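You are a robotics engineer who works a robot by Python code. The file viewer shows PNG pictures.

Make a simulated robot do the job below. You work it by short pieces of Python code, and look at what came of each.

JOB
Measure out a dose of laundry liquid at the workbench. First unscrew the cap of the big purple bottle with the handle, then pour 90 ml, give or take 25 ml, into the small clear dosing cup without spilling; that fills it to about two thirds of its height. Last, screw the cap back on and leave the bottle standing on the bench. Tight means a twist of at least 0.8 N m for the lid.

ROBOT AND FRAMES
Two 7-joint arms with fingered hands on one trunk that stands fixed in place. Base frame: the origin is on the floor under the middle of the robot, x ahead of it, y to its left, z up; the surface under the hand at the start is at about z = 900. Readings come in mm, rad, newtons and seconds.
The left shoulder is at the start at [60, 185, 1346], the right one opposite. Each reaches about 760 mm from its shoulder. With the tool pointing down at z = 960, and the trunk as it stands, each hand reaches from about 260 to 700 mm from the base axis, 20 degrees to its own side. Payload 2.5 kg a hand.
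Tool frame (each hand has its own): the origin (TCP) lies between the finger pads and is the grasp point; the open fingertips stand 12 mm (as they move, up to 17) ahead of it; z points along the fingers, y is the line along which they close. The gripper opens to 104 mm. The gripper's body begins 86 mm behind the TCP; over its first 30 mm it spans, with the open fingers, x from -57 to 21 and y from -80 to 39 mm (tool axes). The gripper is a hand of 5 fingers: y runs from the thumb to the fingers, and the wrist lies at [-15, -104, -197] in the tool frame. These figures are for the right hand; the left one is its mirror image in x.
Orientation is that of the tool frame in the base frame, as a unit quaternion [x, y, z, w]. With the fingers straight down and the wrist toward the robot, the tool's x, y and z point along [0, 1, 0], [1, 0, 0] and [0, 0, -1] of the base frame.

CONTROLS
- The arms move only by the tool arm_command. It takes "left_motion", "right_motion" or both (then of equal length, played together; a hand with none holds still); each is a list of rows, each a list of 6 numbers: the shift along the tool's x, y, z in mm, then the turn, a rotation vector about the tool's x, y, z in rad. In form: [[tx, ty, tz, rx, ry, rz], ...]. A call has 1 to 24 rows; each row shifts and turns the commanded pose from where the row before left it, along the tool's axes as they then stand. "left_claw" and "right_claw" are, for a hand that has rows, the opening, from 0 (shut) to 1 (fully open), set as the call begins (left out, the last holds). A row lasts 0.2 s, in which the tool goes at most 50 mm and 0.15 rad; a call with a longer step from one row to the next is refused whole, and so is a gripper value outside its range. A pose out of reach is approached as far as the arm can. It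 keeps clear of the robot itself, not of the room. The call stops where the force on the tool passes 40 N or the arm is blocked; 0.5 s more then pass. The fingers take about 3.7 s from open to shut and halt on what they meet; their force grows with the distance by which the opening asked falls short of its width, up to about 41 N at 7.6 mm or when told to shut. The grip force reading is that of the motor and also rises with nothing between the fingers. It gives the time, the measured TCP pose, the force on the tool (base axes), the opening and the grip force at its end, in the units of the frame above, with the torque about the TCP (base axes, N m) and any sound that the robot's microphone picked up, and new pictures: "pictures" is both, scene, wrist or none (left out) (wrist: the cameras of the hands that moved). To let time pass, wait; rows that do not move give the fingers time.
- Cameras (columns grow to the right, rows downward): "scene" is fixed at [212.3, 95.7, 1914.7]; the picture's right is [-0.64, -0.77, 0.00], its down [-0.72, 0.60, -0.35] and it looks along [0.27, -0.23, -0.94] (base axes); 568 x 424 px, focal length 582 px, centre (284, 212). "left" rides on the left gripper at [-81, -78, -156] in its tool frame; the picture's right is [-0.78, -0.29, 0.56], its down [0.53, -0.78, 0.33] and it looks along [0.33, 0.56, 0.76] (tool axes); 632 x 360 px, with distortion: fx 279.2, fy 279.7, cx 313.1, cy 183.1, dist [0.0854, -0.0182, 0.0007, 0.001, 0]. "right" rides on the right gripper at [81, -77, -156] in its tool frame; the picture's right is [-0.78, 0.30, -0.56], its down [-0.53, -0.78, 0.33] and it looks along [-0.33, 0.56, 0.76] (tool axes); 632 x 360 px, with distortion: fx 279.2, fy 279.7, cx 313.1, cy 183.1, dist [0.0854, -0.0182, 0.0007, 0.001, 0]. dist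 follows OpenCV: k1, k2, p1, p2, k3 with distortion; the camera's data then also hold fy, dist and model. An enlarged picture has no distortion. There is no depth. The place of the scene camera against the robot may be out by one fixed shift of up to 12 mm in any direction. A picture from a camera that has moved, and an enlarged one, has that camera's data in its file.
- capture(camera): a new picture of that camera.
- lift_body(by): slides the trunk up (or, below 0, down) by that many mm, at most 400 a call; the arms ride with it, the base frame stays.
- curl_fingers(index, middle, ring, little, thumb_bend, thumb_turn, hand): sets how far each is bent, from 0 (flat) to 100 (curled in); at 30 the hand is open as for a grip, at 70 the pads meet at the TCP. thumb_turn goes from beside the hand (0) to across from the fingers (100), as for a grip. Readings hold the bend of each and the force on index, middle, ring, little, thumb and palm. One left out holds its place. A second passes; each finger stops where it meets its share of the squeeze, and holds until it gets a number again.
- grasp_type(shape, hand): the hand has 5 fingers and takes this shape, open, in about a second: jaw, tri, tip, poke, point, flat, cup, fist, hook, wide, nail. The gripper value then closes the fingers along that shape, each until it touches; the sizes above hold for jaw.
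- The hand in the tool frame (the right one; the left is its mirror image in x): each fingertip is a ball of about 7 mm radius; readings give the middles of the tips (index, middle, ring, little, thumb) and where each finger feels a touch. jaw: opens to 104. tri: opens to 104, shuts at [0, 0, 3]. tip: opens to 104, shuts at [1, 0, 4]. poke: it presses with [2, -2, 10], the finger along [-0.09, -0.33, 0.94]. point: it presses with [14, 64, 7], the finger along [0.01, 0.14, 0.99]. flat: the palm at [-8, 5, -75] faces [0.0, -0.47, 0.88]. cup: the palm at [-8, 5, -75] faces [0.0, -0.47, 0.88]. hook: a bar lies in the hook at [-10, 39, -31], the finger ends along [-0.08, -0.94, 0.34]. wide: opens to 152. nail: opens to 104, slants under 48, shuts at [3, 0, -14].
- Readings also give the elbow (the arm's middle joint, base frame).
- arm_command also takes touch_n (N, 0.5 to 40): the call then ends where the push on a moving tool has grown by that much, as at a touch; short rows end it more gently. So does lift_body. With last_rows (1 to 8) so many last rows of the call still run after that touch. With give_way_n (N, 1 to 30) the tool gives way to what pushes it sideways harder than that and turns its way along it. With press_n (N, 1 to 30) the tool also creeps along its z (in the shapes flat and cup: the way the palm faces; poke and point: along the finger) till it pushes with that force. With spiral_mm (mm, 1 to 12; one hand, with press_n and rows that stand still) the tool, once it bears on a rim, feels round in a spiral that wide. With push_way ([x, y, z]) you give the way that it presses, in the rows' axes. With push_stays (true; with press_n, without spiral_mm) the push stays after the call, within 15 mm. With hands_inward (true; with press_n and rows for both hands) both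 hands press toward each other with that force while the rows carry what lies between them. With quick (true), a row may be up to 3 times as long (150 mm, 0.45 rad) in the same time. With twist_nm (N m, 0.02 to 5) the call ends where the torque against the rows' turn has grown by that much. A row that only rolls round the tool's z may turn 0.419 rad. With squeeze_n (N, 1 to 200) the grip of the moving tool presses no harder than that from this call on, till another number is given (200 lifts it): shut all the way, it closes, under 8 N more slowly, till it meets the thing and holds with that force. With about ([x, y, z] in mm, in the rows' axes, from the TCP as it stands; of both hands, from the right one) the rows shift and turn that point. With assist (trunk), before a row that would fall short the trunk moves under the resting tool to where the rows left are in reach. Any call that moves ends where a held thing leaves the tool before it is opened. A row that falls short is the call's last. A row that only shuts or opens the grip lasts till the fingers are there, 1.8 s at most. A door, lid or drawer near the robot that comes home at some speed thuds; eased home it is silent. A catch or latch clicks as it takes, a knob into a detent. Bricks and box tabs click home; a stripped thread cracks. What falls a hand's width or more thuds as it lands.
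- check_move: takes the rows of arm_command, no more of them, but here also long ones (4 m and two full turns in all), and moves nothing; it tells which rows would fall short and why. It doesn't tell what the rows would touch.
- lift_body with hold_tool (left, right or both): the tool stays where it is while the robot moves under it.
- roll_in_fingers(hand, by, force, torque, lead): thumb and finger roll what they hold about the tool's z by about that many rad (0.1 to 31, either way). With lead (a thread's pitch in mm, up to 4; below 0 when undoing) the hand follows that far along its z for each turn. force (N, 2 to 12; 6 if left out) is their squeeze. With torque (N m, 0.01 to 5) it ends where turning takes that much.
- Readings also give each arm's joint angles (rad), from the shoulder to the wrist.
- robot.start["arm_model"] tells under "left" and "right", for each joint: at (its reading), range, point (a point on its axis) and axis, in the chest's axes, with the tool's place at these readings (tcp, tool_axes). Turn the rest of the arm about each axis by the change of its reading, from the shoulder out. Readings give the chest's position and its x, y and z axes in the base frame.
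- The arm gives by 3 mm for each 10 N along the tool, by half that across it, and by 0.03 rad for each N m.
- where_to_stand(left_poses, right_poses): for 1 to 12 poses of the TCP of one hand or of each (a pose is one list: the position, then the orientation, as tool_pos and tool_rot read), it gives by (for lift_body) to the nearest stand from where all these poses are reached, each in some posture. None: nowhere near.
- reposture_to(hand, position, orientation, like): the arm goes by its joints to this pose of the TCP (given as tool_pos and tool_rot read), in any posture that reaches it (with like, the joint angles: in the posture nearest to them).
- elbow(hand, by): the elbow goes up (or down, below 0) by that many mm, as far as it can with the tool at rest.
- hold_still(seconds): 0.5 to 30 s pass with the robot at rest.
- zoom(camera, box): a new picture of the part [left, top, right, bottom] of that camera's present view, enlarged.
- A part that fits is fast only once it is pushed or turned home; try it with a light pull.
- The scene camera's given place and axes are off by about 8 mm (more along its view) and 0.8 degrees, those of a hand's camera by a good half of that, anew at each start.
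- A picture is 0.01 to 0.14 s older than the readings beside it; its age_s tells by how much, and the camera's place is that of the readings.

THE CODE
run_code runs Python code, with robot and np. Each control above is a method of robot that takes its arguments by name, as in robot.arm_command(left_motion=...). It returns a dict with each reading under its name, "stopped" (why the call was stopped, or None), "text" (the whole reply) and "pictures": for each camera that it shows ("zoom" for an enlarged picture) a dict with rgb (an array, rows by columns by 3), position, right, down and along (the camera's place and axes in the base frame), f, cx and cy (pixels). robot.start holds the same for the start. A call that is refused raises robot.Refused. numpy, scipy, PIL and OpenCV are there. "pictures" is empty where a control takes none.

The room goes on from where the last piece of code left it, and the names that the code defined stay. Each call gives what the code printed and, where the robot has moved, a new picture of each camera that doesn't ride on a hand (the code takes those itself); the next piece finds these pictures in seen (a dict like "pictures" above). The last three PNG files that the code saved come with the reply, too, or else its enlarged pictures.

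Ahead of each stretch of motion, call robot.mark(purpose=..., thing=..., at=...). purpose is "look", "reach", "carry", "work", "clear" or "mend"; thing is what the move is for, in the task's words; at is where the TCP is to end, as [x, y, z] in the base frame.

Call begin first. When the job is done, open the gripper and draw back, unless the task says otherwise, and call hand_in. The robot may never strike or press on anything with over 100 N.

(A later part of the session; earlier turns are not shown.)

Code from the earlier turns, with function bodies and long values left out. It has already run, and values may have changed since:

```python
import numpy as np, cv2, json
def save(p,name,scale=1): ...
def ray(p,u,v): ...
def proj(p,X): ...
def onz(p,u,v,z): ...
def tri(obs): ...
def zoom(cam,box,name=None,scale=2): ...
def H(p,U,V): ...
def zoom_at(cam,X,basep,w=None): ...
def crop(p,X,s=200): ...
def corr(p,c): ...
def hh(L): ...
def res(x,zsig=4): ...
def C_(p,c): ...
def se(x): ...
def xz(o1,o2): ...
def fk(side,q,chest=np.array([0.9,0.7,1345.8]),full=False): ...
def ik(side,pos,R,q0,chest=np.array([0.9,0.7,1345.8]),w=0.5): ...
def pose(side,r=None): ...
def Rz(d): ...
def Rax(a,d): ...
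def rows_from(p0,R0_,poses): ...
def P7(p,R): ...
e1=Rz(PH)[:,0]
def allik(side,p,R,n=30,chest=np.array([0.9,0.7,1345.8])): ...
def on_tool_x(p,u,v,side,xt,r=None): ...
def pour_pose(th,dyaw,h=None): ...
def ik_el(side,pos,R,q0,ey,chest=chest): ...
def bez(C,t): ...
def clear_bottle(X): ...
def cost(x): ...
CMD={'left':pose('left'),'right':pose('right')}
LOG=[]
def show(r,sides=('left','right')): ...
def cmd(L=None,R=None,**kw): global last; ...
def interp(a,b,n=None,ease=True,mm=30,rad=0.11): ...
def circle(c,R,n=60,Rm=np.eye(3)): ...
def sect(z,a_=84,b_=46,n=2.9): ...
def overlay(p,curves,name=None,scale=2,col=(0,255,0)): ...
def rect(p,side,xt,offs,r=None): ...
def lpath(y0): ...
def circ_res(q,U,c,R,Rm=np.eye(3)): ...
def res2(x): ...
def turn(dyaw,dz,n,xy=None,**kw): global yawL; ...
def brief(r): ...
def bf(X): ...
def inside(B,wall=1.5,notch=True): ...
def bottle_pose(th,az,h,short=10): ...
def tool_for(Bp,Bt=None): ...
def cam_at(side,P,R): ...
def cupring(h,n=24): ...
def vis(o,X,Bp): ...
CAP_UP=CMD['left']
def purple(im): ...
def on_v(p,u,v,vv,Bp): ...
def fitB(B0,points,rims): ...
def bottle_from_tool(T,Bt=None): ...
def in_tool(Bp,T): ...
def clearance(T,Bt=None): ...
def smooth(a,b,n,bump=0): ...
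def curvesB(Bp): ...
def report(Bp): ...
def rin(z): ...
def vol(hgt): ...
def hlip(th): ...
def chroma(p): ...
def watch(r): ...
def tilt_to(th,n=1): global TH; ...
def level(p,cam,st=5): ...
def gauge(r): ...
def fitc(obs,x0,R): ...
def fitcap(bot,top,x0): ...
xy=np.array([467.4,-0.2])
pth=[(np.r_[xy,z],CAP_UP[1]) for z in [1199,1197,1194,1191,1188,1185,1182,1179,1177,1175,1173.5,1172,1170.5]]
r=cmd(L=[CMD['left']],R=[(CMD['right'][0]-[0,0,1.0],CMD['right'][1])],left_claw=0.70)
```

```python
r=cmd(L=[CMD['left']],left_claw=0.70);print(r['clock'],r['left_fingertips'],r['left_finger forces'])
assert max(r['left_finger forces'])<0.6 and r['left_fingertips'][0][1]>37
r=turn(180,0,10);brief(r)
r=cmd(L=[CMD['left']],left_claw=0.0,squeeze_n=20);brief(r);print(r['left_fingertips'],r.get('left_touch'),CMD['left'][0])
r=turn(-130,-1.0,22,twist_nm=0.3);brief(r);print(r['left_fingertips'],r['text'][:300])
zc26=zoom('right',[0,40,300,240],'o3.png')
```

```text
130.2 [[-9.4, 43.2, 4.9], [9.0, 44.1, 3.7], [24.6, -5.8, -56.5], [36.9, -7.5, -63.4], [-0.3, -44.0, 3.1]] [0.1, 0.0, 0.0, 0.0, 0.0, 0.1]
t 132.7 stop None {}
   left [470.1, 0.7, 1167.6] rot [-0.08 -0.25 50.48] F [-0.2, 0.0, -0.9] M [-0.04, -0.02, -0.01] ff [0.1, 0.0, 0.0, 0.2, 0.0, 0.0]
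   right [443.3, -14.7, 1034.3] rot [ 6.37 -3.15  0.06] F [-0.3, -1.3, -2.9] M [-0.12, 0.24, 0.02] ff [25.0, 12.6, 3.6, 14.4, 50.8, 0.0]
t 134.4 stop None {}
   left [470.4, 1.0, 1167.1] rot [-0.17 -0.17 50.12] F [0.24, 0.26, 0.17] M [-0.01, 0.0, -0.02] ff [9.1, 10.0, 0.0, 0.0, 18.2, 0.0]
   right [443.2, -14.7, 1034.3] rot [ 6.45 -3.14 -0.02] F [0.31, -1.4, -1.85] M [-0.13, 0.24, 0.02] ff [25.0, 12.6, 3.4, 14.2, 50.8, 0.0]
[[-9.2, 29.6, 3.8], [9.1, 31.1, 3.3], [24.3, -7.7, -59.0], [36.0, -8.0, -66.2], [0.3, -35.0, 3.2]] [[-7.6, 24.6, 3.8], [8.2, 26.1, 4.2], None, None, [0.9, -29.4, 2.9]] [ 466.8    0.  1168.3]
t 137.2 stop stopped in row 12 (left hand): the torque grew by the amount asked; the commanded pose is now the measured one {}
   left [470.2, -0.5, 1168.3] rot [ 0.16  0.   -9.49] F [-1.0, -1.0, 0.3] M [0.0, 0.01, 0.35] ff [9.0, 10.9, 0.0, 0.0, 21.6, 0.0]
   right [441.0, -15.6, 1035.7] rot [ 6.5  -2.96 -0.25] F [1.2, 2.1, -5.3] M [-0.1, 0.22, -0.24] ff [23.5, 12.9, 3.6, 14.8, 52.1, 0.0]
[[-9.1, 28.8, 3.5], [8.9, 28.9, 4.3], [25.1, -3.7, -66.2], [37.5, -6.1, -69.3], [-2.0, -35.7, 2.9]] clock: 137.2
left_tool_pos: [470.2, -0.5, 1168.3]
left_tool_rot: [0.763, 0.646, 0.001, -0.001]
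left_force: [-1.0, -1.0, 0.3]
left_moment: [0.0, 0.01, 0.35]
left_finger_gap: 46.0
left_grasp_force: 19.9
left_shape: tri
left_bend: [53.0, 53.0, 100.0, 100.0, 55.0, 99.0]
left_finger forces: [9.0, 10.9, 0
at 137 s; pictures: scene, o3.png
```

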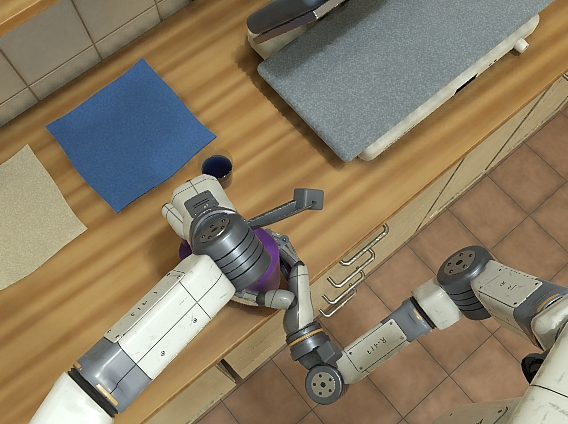

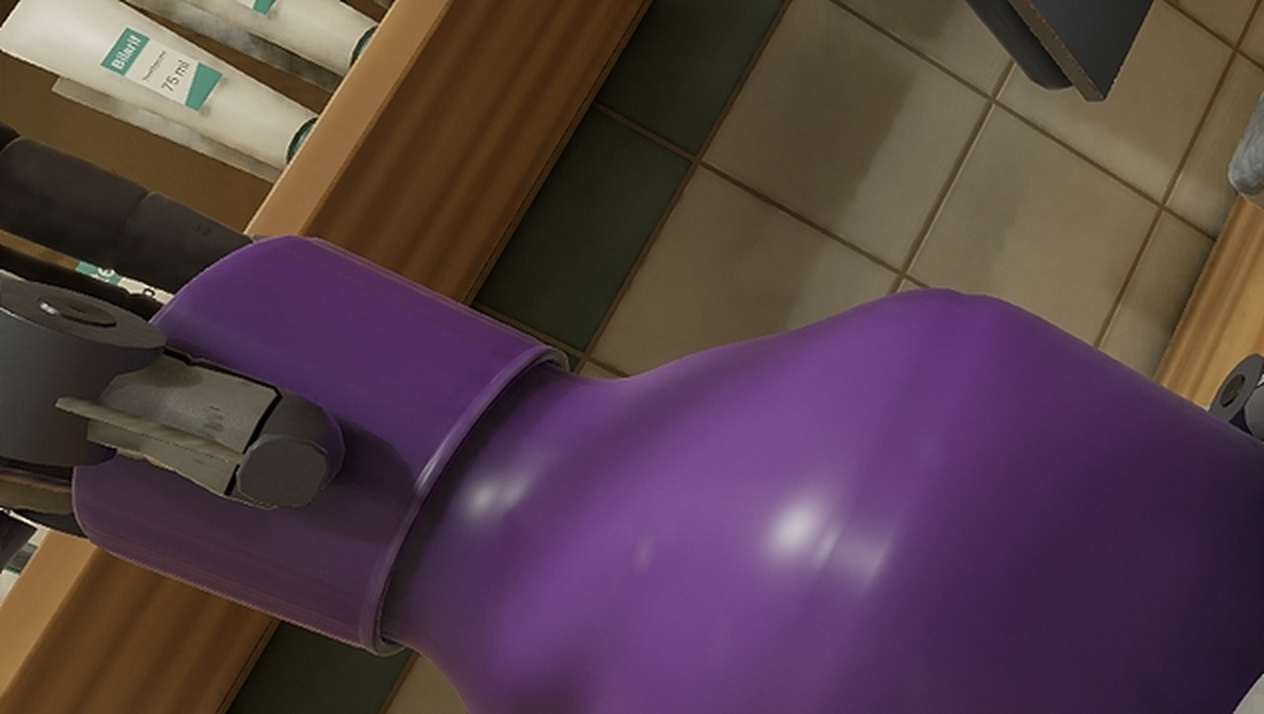

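```python
p0,R0_=CMD['left']
pth=[(p0,R0_)]*2+[(p0,Rz(-2.5*k)@R0_) for k in range(1,23)]
r=cmd(L=pth,left_claw=0.0,squeeze_n=200,twist_nm=0.9);brief(r);print(r['left_fingertips'],r['left_touch'],[k for k in r if not k.startswith(('left_','right_'))])
zc27=zoom('right',[0,40,300,240],'o3.png');zl27=zoom('left',[240,160,480,340],'o2.png')
```

```text
t 142.5 stop stopped in row 14 (left hand): the torque grew by the amount asked; the commanded pose is now the measured one {}
   left [469.9, -0.0, 1167.4] rot [ -0.16  -0.33 -33.54] F [0.0, -2.7, -0.3] M [0.01, 0.02, 0.8] ff [22.2, 24.7, 0.0, 0.1, 40.7, 0.1]
   right [440.9, -15.7, 1034.8] rot [ 5.79 -3.19 -3.5 ] F [-0.9, 3.6, -7.2] M [-0.3, 0.07, -0.72] ff [22.2, 13.3, 3.5, 15.6, 52.2, 0.0]
[[-9.1, 30.6, 3.8], [8.2, 28.3, 4.1], [25.1, -3.7, -66.2], [37.5, -6.1, -69.3], [-6.7, -35.7, 2.8]] [[-8.8, 25.8, 4.7], [7.1, 24.6, 3.8], None, None, [-6.9, -30.0, 2.9]] ['stopped', 'text', 'clock', "left joints allow a turn about the tool's z of", 'trunk travel left (down, up)', 'chest position', 'chest axes', 'stopped in row 14 (left hand)', 'pictures']
at 143 s; pictures: scene, o3.png, o2.png
```

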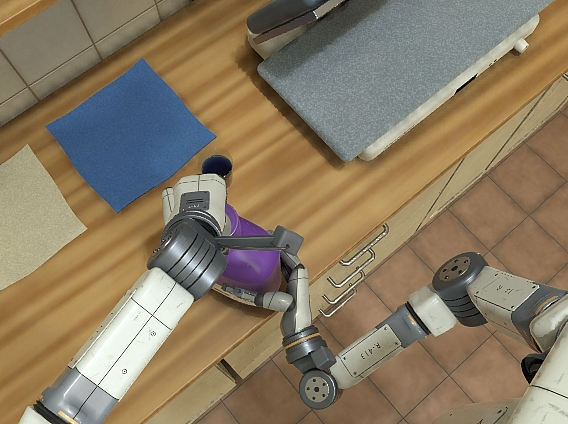

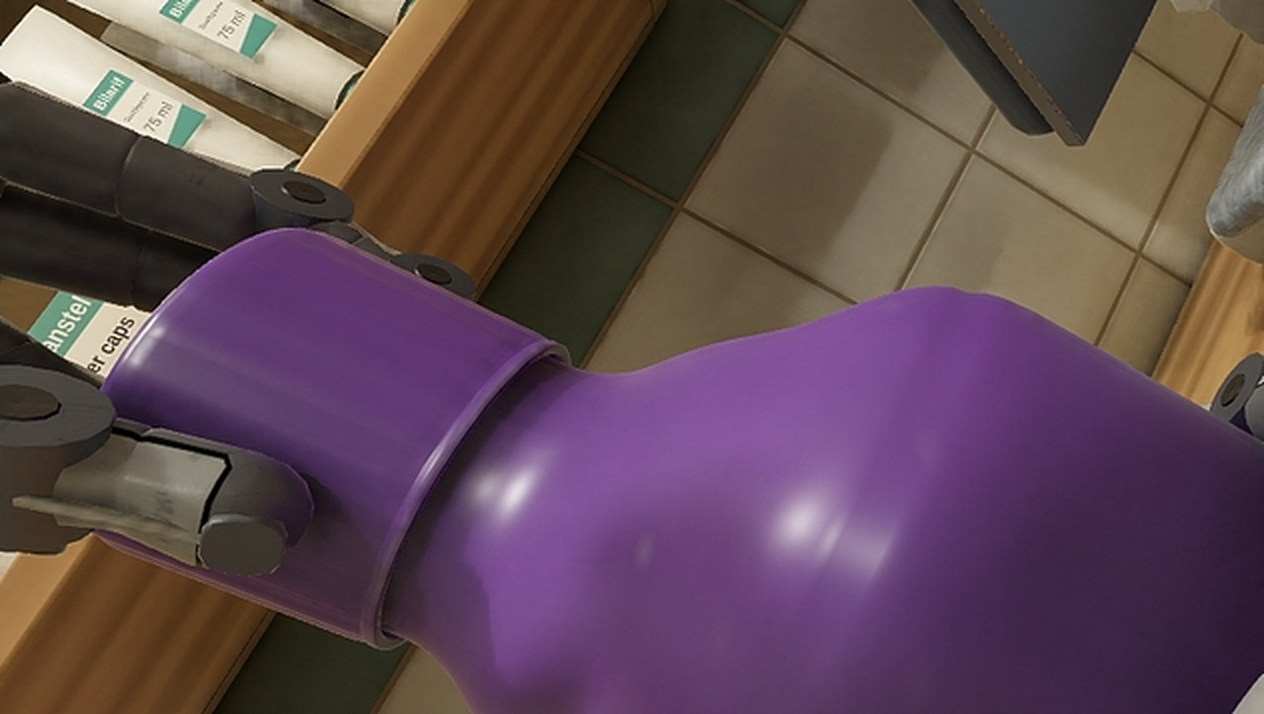

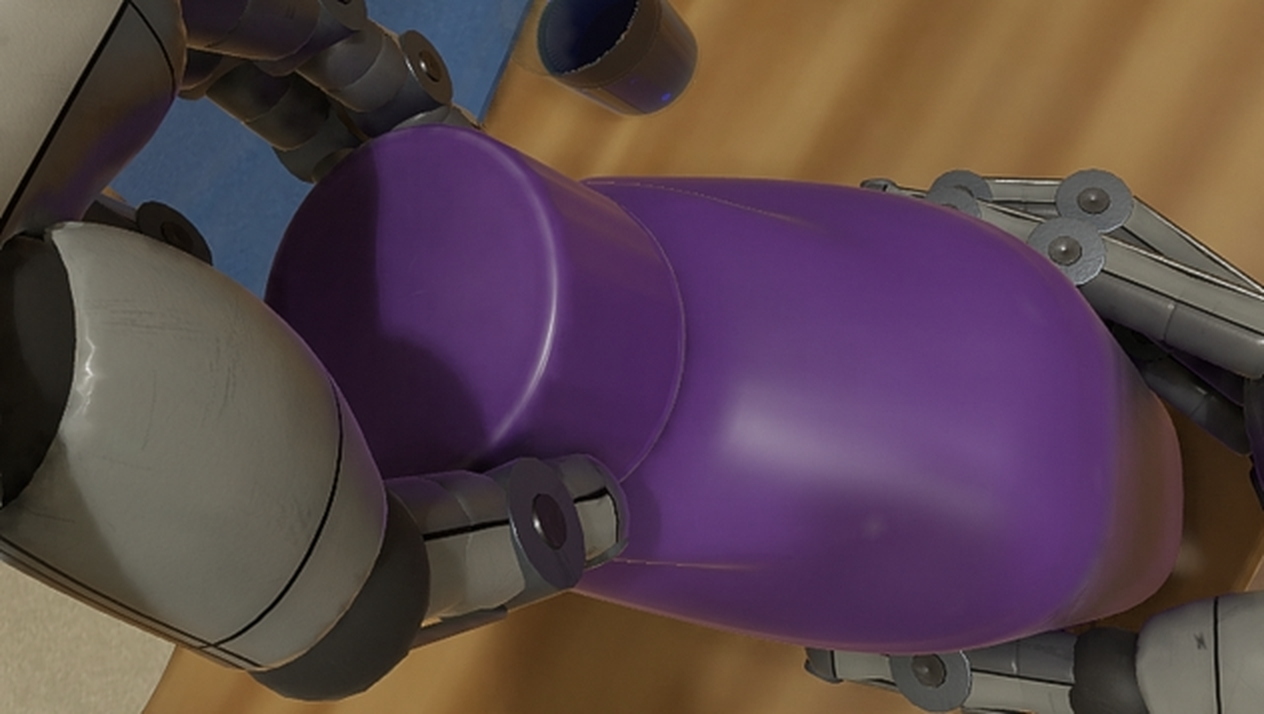

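```python
p0,R0_=CMD['left']
r=cmd(L=[(p0,Rz(-2.25*k)@R0_) for k in range(1,5)]);brief(r);print(r['left_fingertips'],r['left_touch'],[k for k in r if not k.startswith(('left_','right_'))])
zl28=zoom('left',[240,160,480,340],'o2.png')
```

```text
t 143.7 stop None {}
   left [471.5, 0.9, 1168.1] rot [ -0.33  -0.5  -41.59] F [1.3, -2.7, -0.3] M [0.0, -0.09, 1.38] ff [24.4, 25.0, 0.1, 0.0, 40.9, 0.0]
   right [440.7, -16.2, 1035.0] rot [ 5.81 -3.27 -4.15] F [-1.8, 3.6, -6.1] M [-0.27, 0.09, -1.21] ff [23.8, 14.5, 3.7, 11.7, 50.6, 0.1]
[[-8.4, 29.4, 4.3], [9.7, 27.4, 3.4], [25.1, -3.7, -66.2], [37.5, -6.1, -69.3], [-11.5, -34.2, 3.0]] [[-9.0, 25.9, 4.2], [7.0, 24.3, 4.9], None, None, [-10.8, -30.1, 2.9]] ['stopped', 'text', 'clock', "left joints allow a turn about the tool's z of", 'trunk travel left (down, up)', 'chest position', 'chest axes', 'pictures']
at 144 s; pictures: scene, o2.png
```

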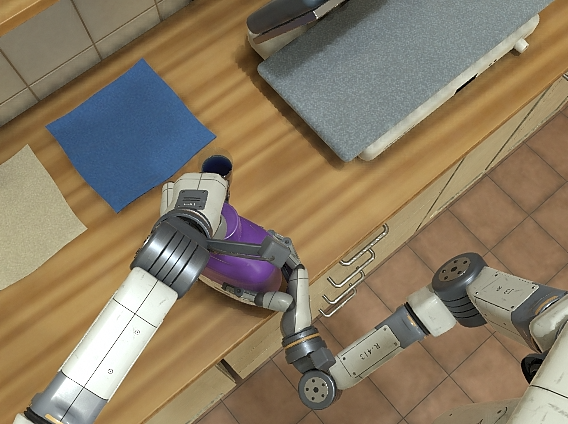

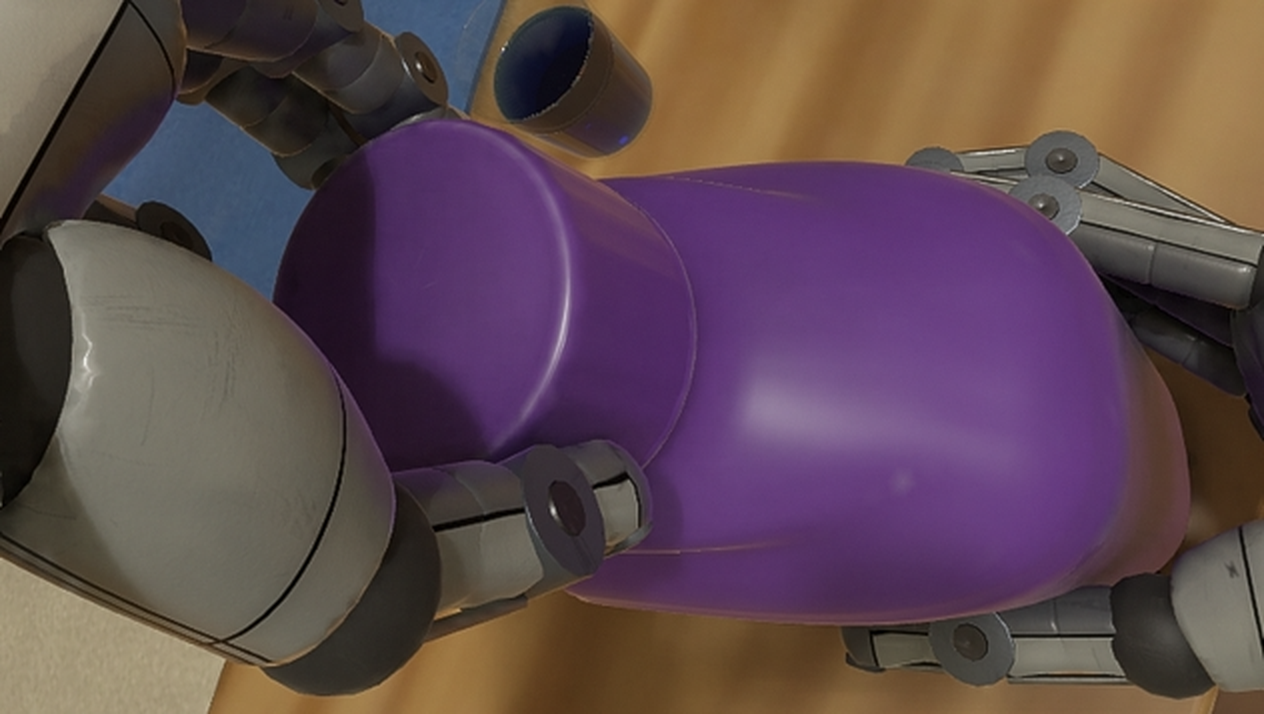

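```python
ENDL=np.array([430.,190.,1290.])
robot.mark(purpose='clear',thing='cap of the bottle',at=[float(v) for v in ENDL])
r=cmd(L=[CMD['left']],left_claw=0.85);print(r['left_fingertips'],r['left_finger forces'])
assert max(r['left_finger forces'])<0.6 and r['left_fingertips'][0][1]>39
p0,R0_=CMD['left']; n=12; t=np.arange(1,n+1)/n; t=0.5*t+0.5*(3*t**2-2*t**3)
pth=[(p_,Rz(40*k**2)@R0_) for p_,k in zip(bez(np.array([p0,p0+[0,0,90],p0+[-10,40,120],ENDL]),t),t)]
ck=robot.check_move(left_motion=rows_from(*CMD['left'],pth))['text'];assert ck.startswith('every'),ck
r=cmd(L=pth,left_claw=1.0);brief(r)
p0,R0_=CMD['right']; ENDR=p0-85*e1+[-25,-70,40]
pthR=[(p_,Rz(10*k**2)@R0_) for p_,k in zip(bez(np.array([p0,p0-60*e1,p0-100*e1+[0,0,10],ENDR]),t),t)]
HW=np.array([[6,82,-14],[-46,78,-38],[0,-83,-15],[0,-61,-28],[0,-42,-55]])
print([round(float(clear_bottle(p_+HW@R_.T).min())) for p_,R_ in pthR],ENDR)
print(robot.check_move(right_motion=rows_from(*CMD['right'],pthR))['text'].split('\n')[0])
robot.mark(purpose='clear',thing='big purple bottle',at=[float(v) for v in ENDR])
r=cmd(R=[CMD['right']],right_claw=1.0);brief(r);print(r['right_fingertips'])
zc29=zoom('right',[0,40,300,240],'o3.png');zs29=zoom('scene',[165,190,345,325],'o1.png')
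```

```text
[[-8.1, 50.8, 4.1], [9.5, 50.9, 4.5], [25.2, -6.5, -56.0], [37.4, -7.7, -61.5], [0.2, -52.2, 3.0]] [0.0, 0.0, 0.1, 0.0, 0.1, 0.1]
t 148.1 stop None {}
   left [433.0, 191.9, 1291.2] rot [-0.08 -0.41 -3.89] F [-0.4, 0.4, -0.3] M [0.02, -0.01, -0.03] ff [0.0, 0.0, 0.0, 0.0, 0.1, 0.0]
   right [441.8, -15.5, 1035.9] rot [ 6.32 -3.33 -1.83] F [-0.2, 0.5, -8.0] M [-0.02, 0.14, 0.04] ff [24.3, 13.6, 3.7, 12.0, 50.8, 0.0]
[14, 20, 24, 32, 42, 54, 63, 72, 82, 91, 99, 106] [ 343.29 -126.01 1073.6 ]
every row is in reach
t 150.0 stop None {}
   left [433.0, 191.7, 1291.1] rot [ 0.08 -0.41 -3.97] F [-0.09, 0.12, 0.05] M [-0.01, 0.02, -0.01] ff [0.1, 0.1, 0.0, 0.0, 0.0, 0.0]
   right [441.5, -15.4, 1035.5] rot [ 6.32 -3.33 -1.83] F [-0.31, -0.36, -1.68] M [0.0, 0.04, 0.02] ff [0.0, 0.0, 0.0, 0.0, 0.0, 0.0]
[[6.1, 82.9, -14.1], [-10.6, 83.6, -13.5], [-28.7, 82.9, -16.6], [-46.9, 78.4, -37.7], [0.1, -83.7, -14.3]]
at 150 s; pictures: scene, o3.png, o1.png
```

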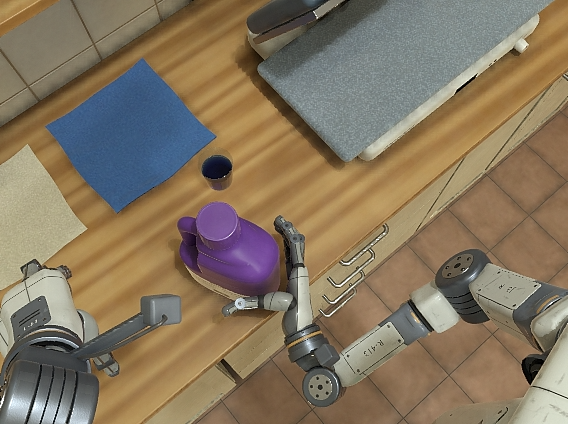

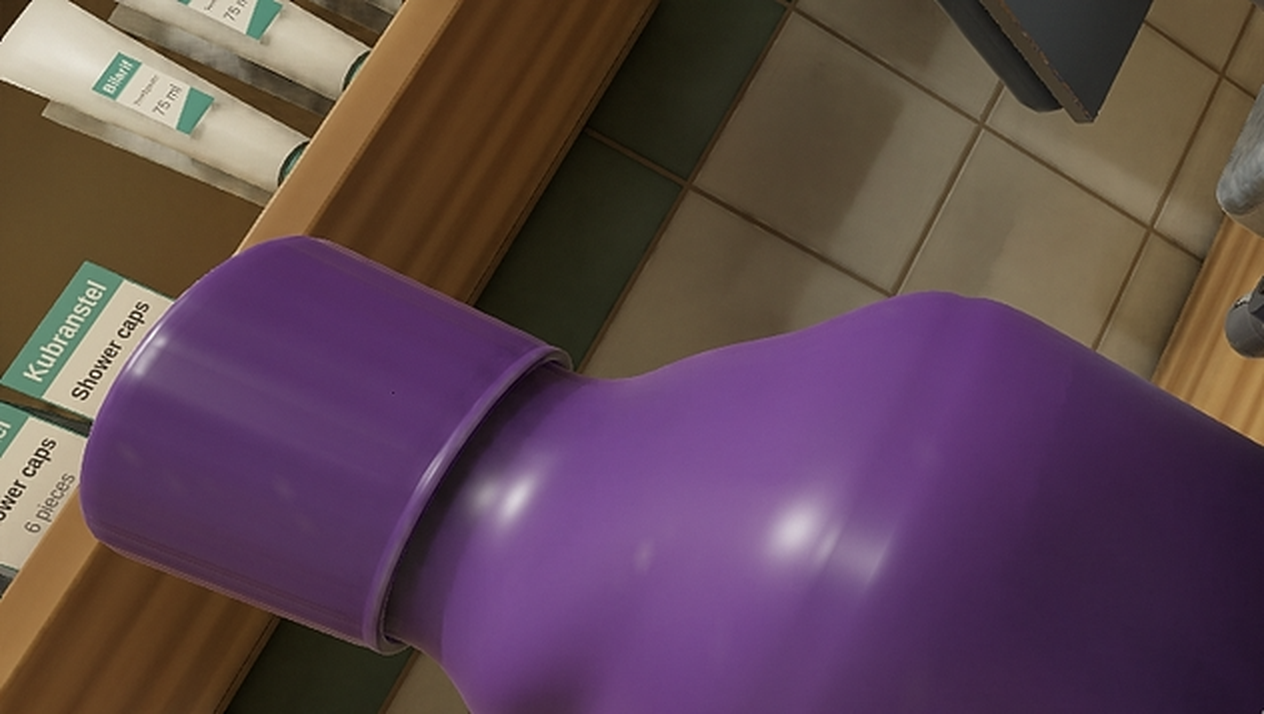

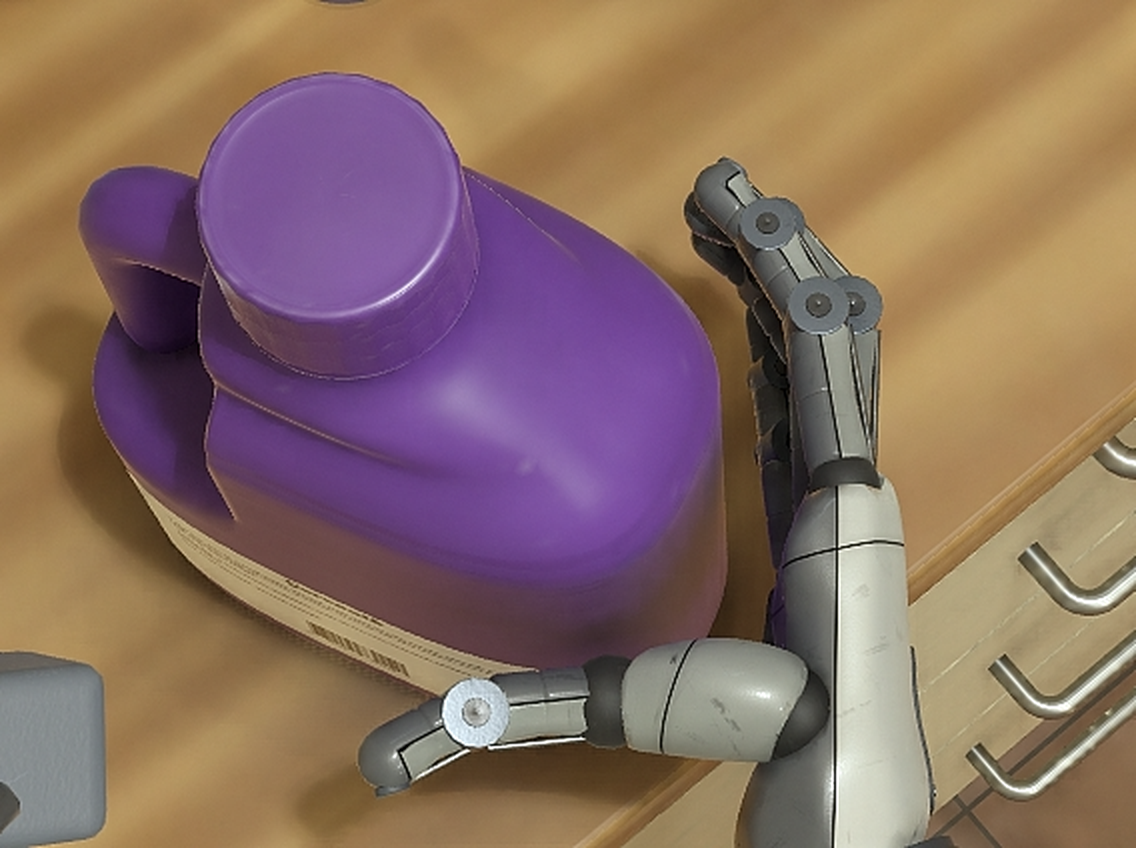

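```python
r=cmd(R=pthR);brief(r)
zf=zoom('scene',[90,100,350,320],'o1.png');zf2=zoom('scene',[165,125,260,196],'o2.png');rf=robot.capture(camera='right')['pictures']['right'];save(rf,'o3.png',2)
print(level(zf2,'scene'),vol(level(zf2,'scene')[0]))
print([ (x['clock'],k,x[k]) for x in LOG for k in x if 'sound' in k.lower() or 'micro' in k.lower()])
```

```text
t 152.8 stop None {}
   left [433.0, 191.7, 1291.2] rot [ 0.08 -0.41 -3.97] F [0.1, 0.0, -0.3] M [-0.03, -0.01, 0.0] ff [0.0, 0.0, 0.0, 0.0, 0.0, 0.0]
   right [340.8, -123.8, 1077.0] rot [ 6.4  -2.49  8.25] F [-0.4, -0.2, -0.1] M [-0.04, -0.01, 0.0] ff [0.0, 0.0, 0.0, 0.0, 0.1, 0.1]
(43.0, 329, 637, 198) 92.10355104315815
[]
at 153 s; pictures: scene, o1.png, o2.png, o3.png
```

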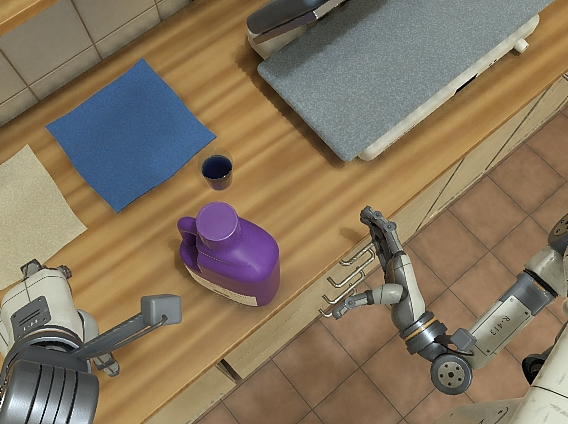

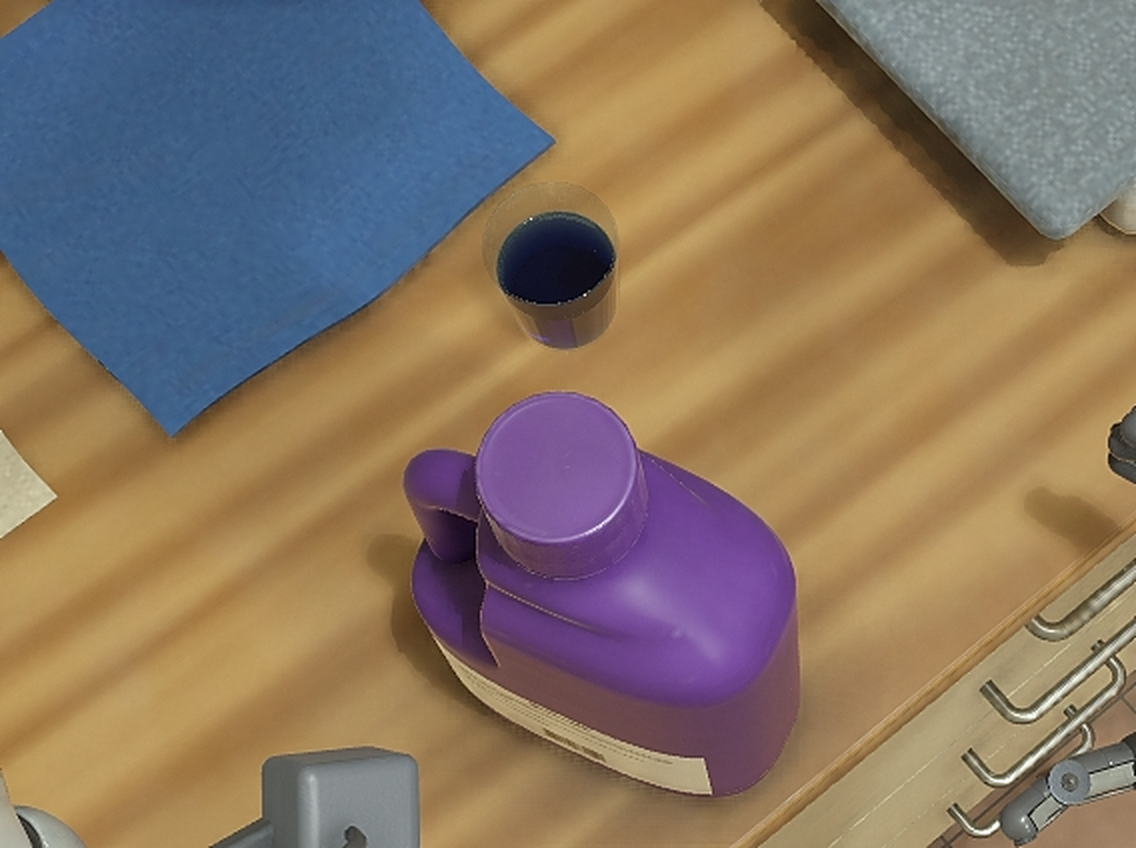

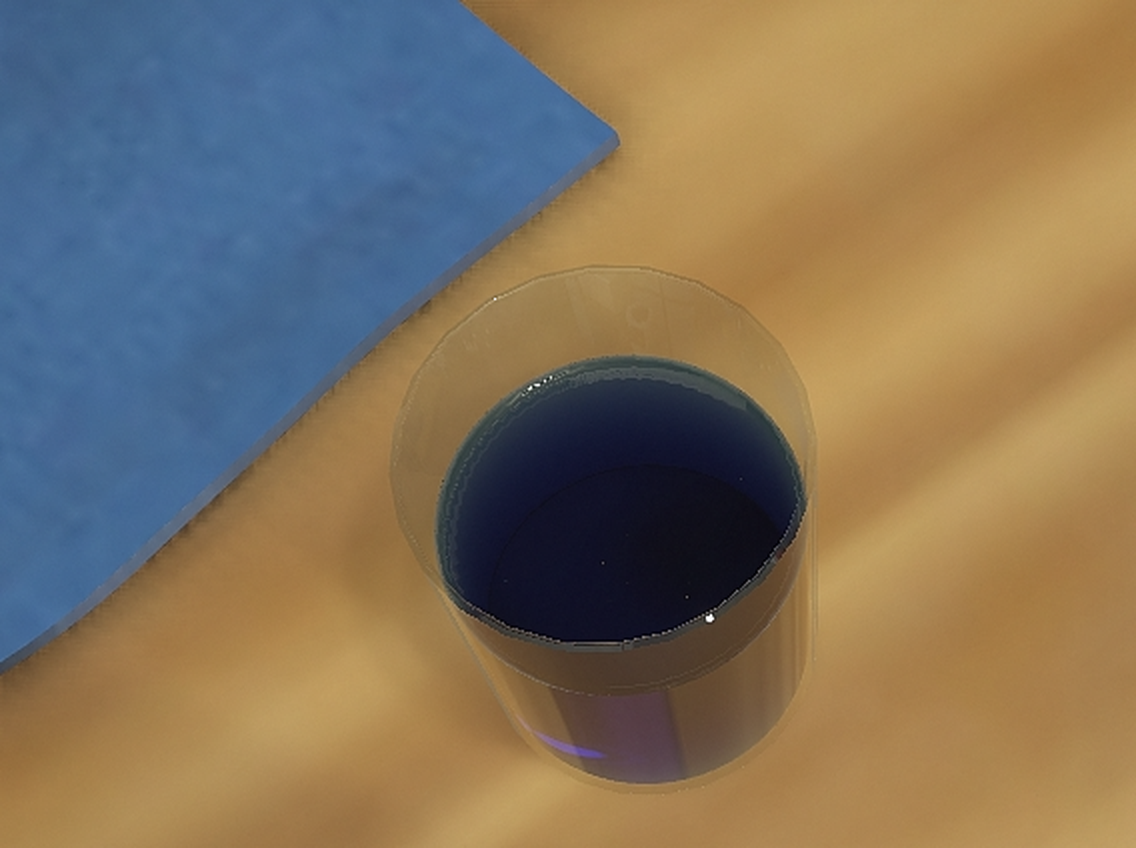

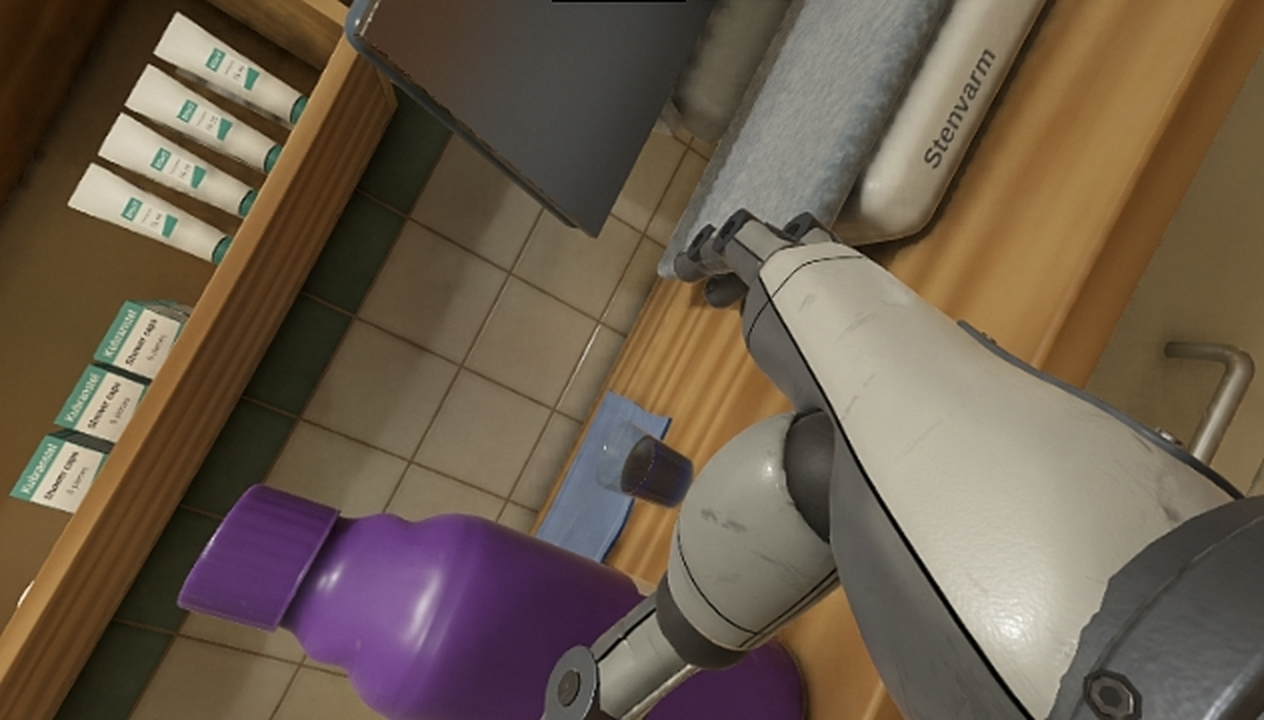

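Request:
hand_in()

```text
Handed in.
```

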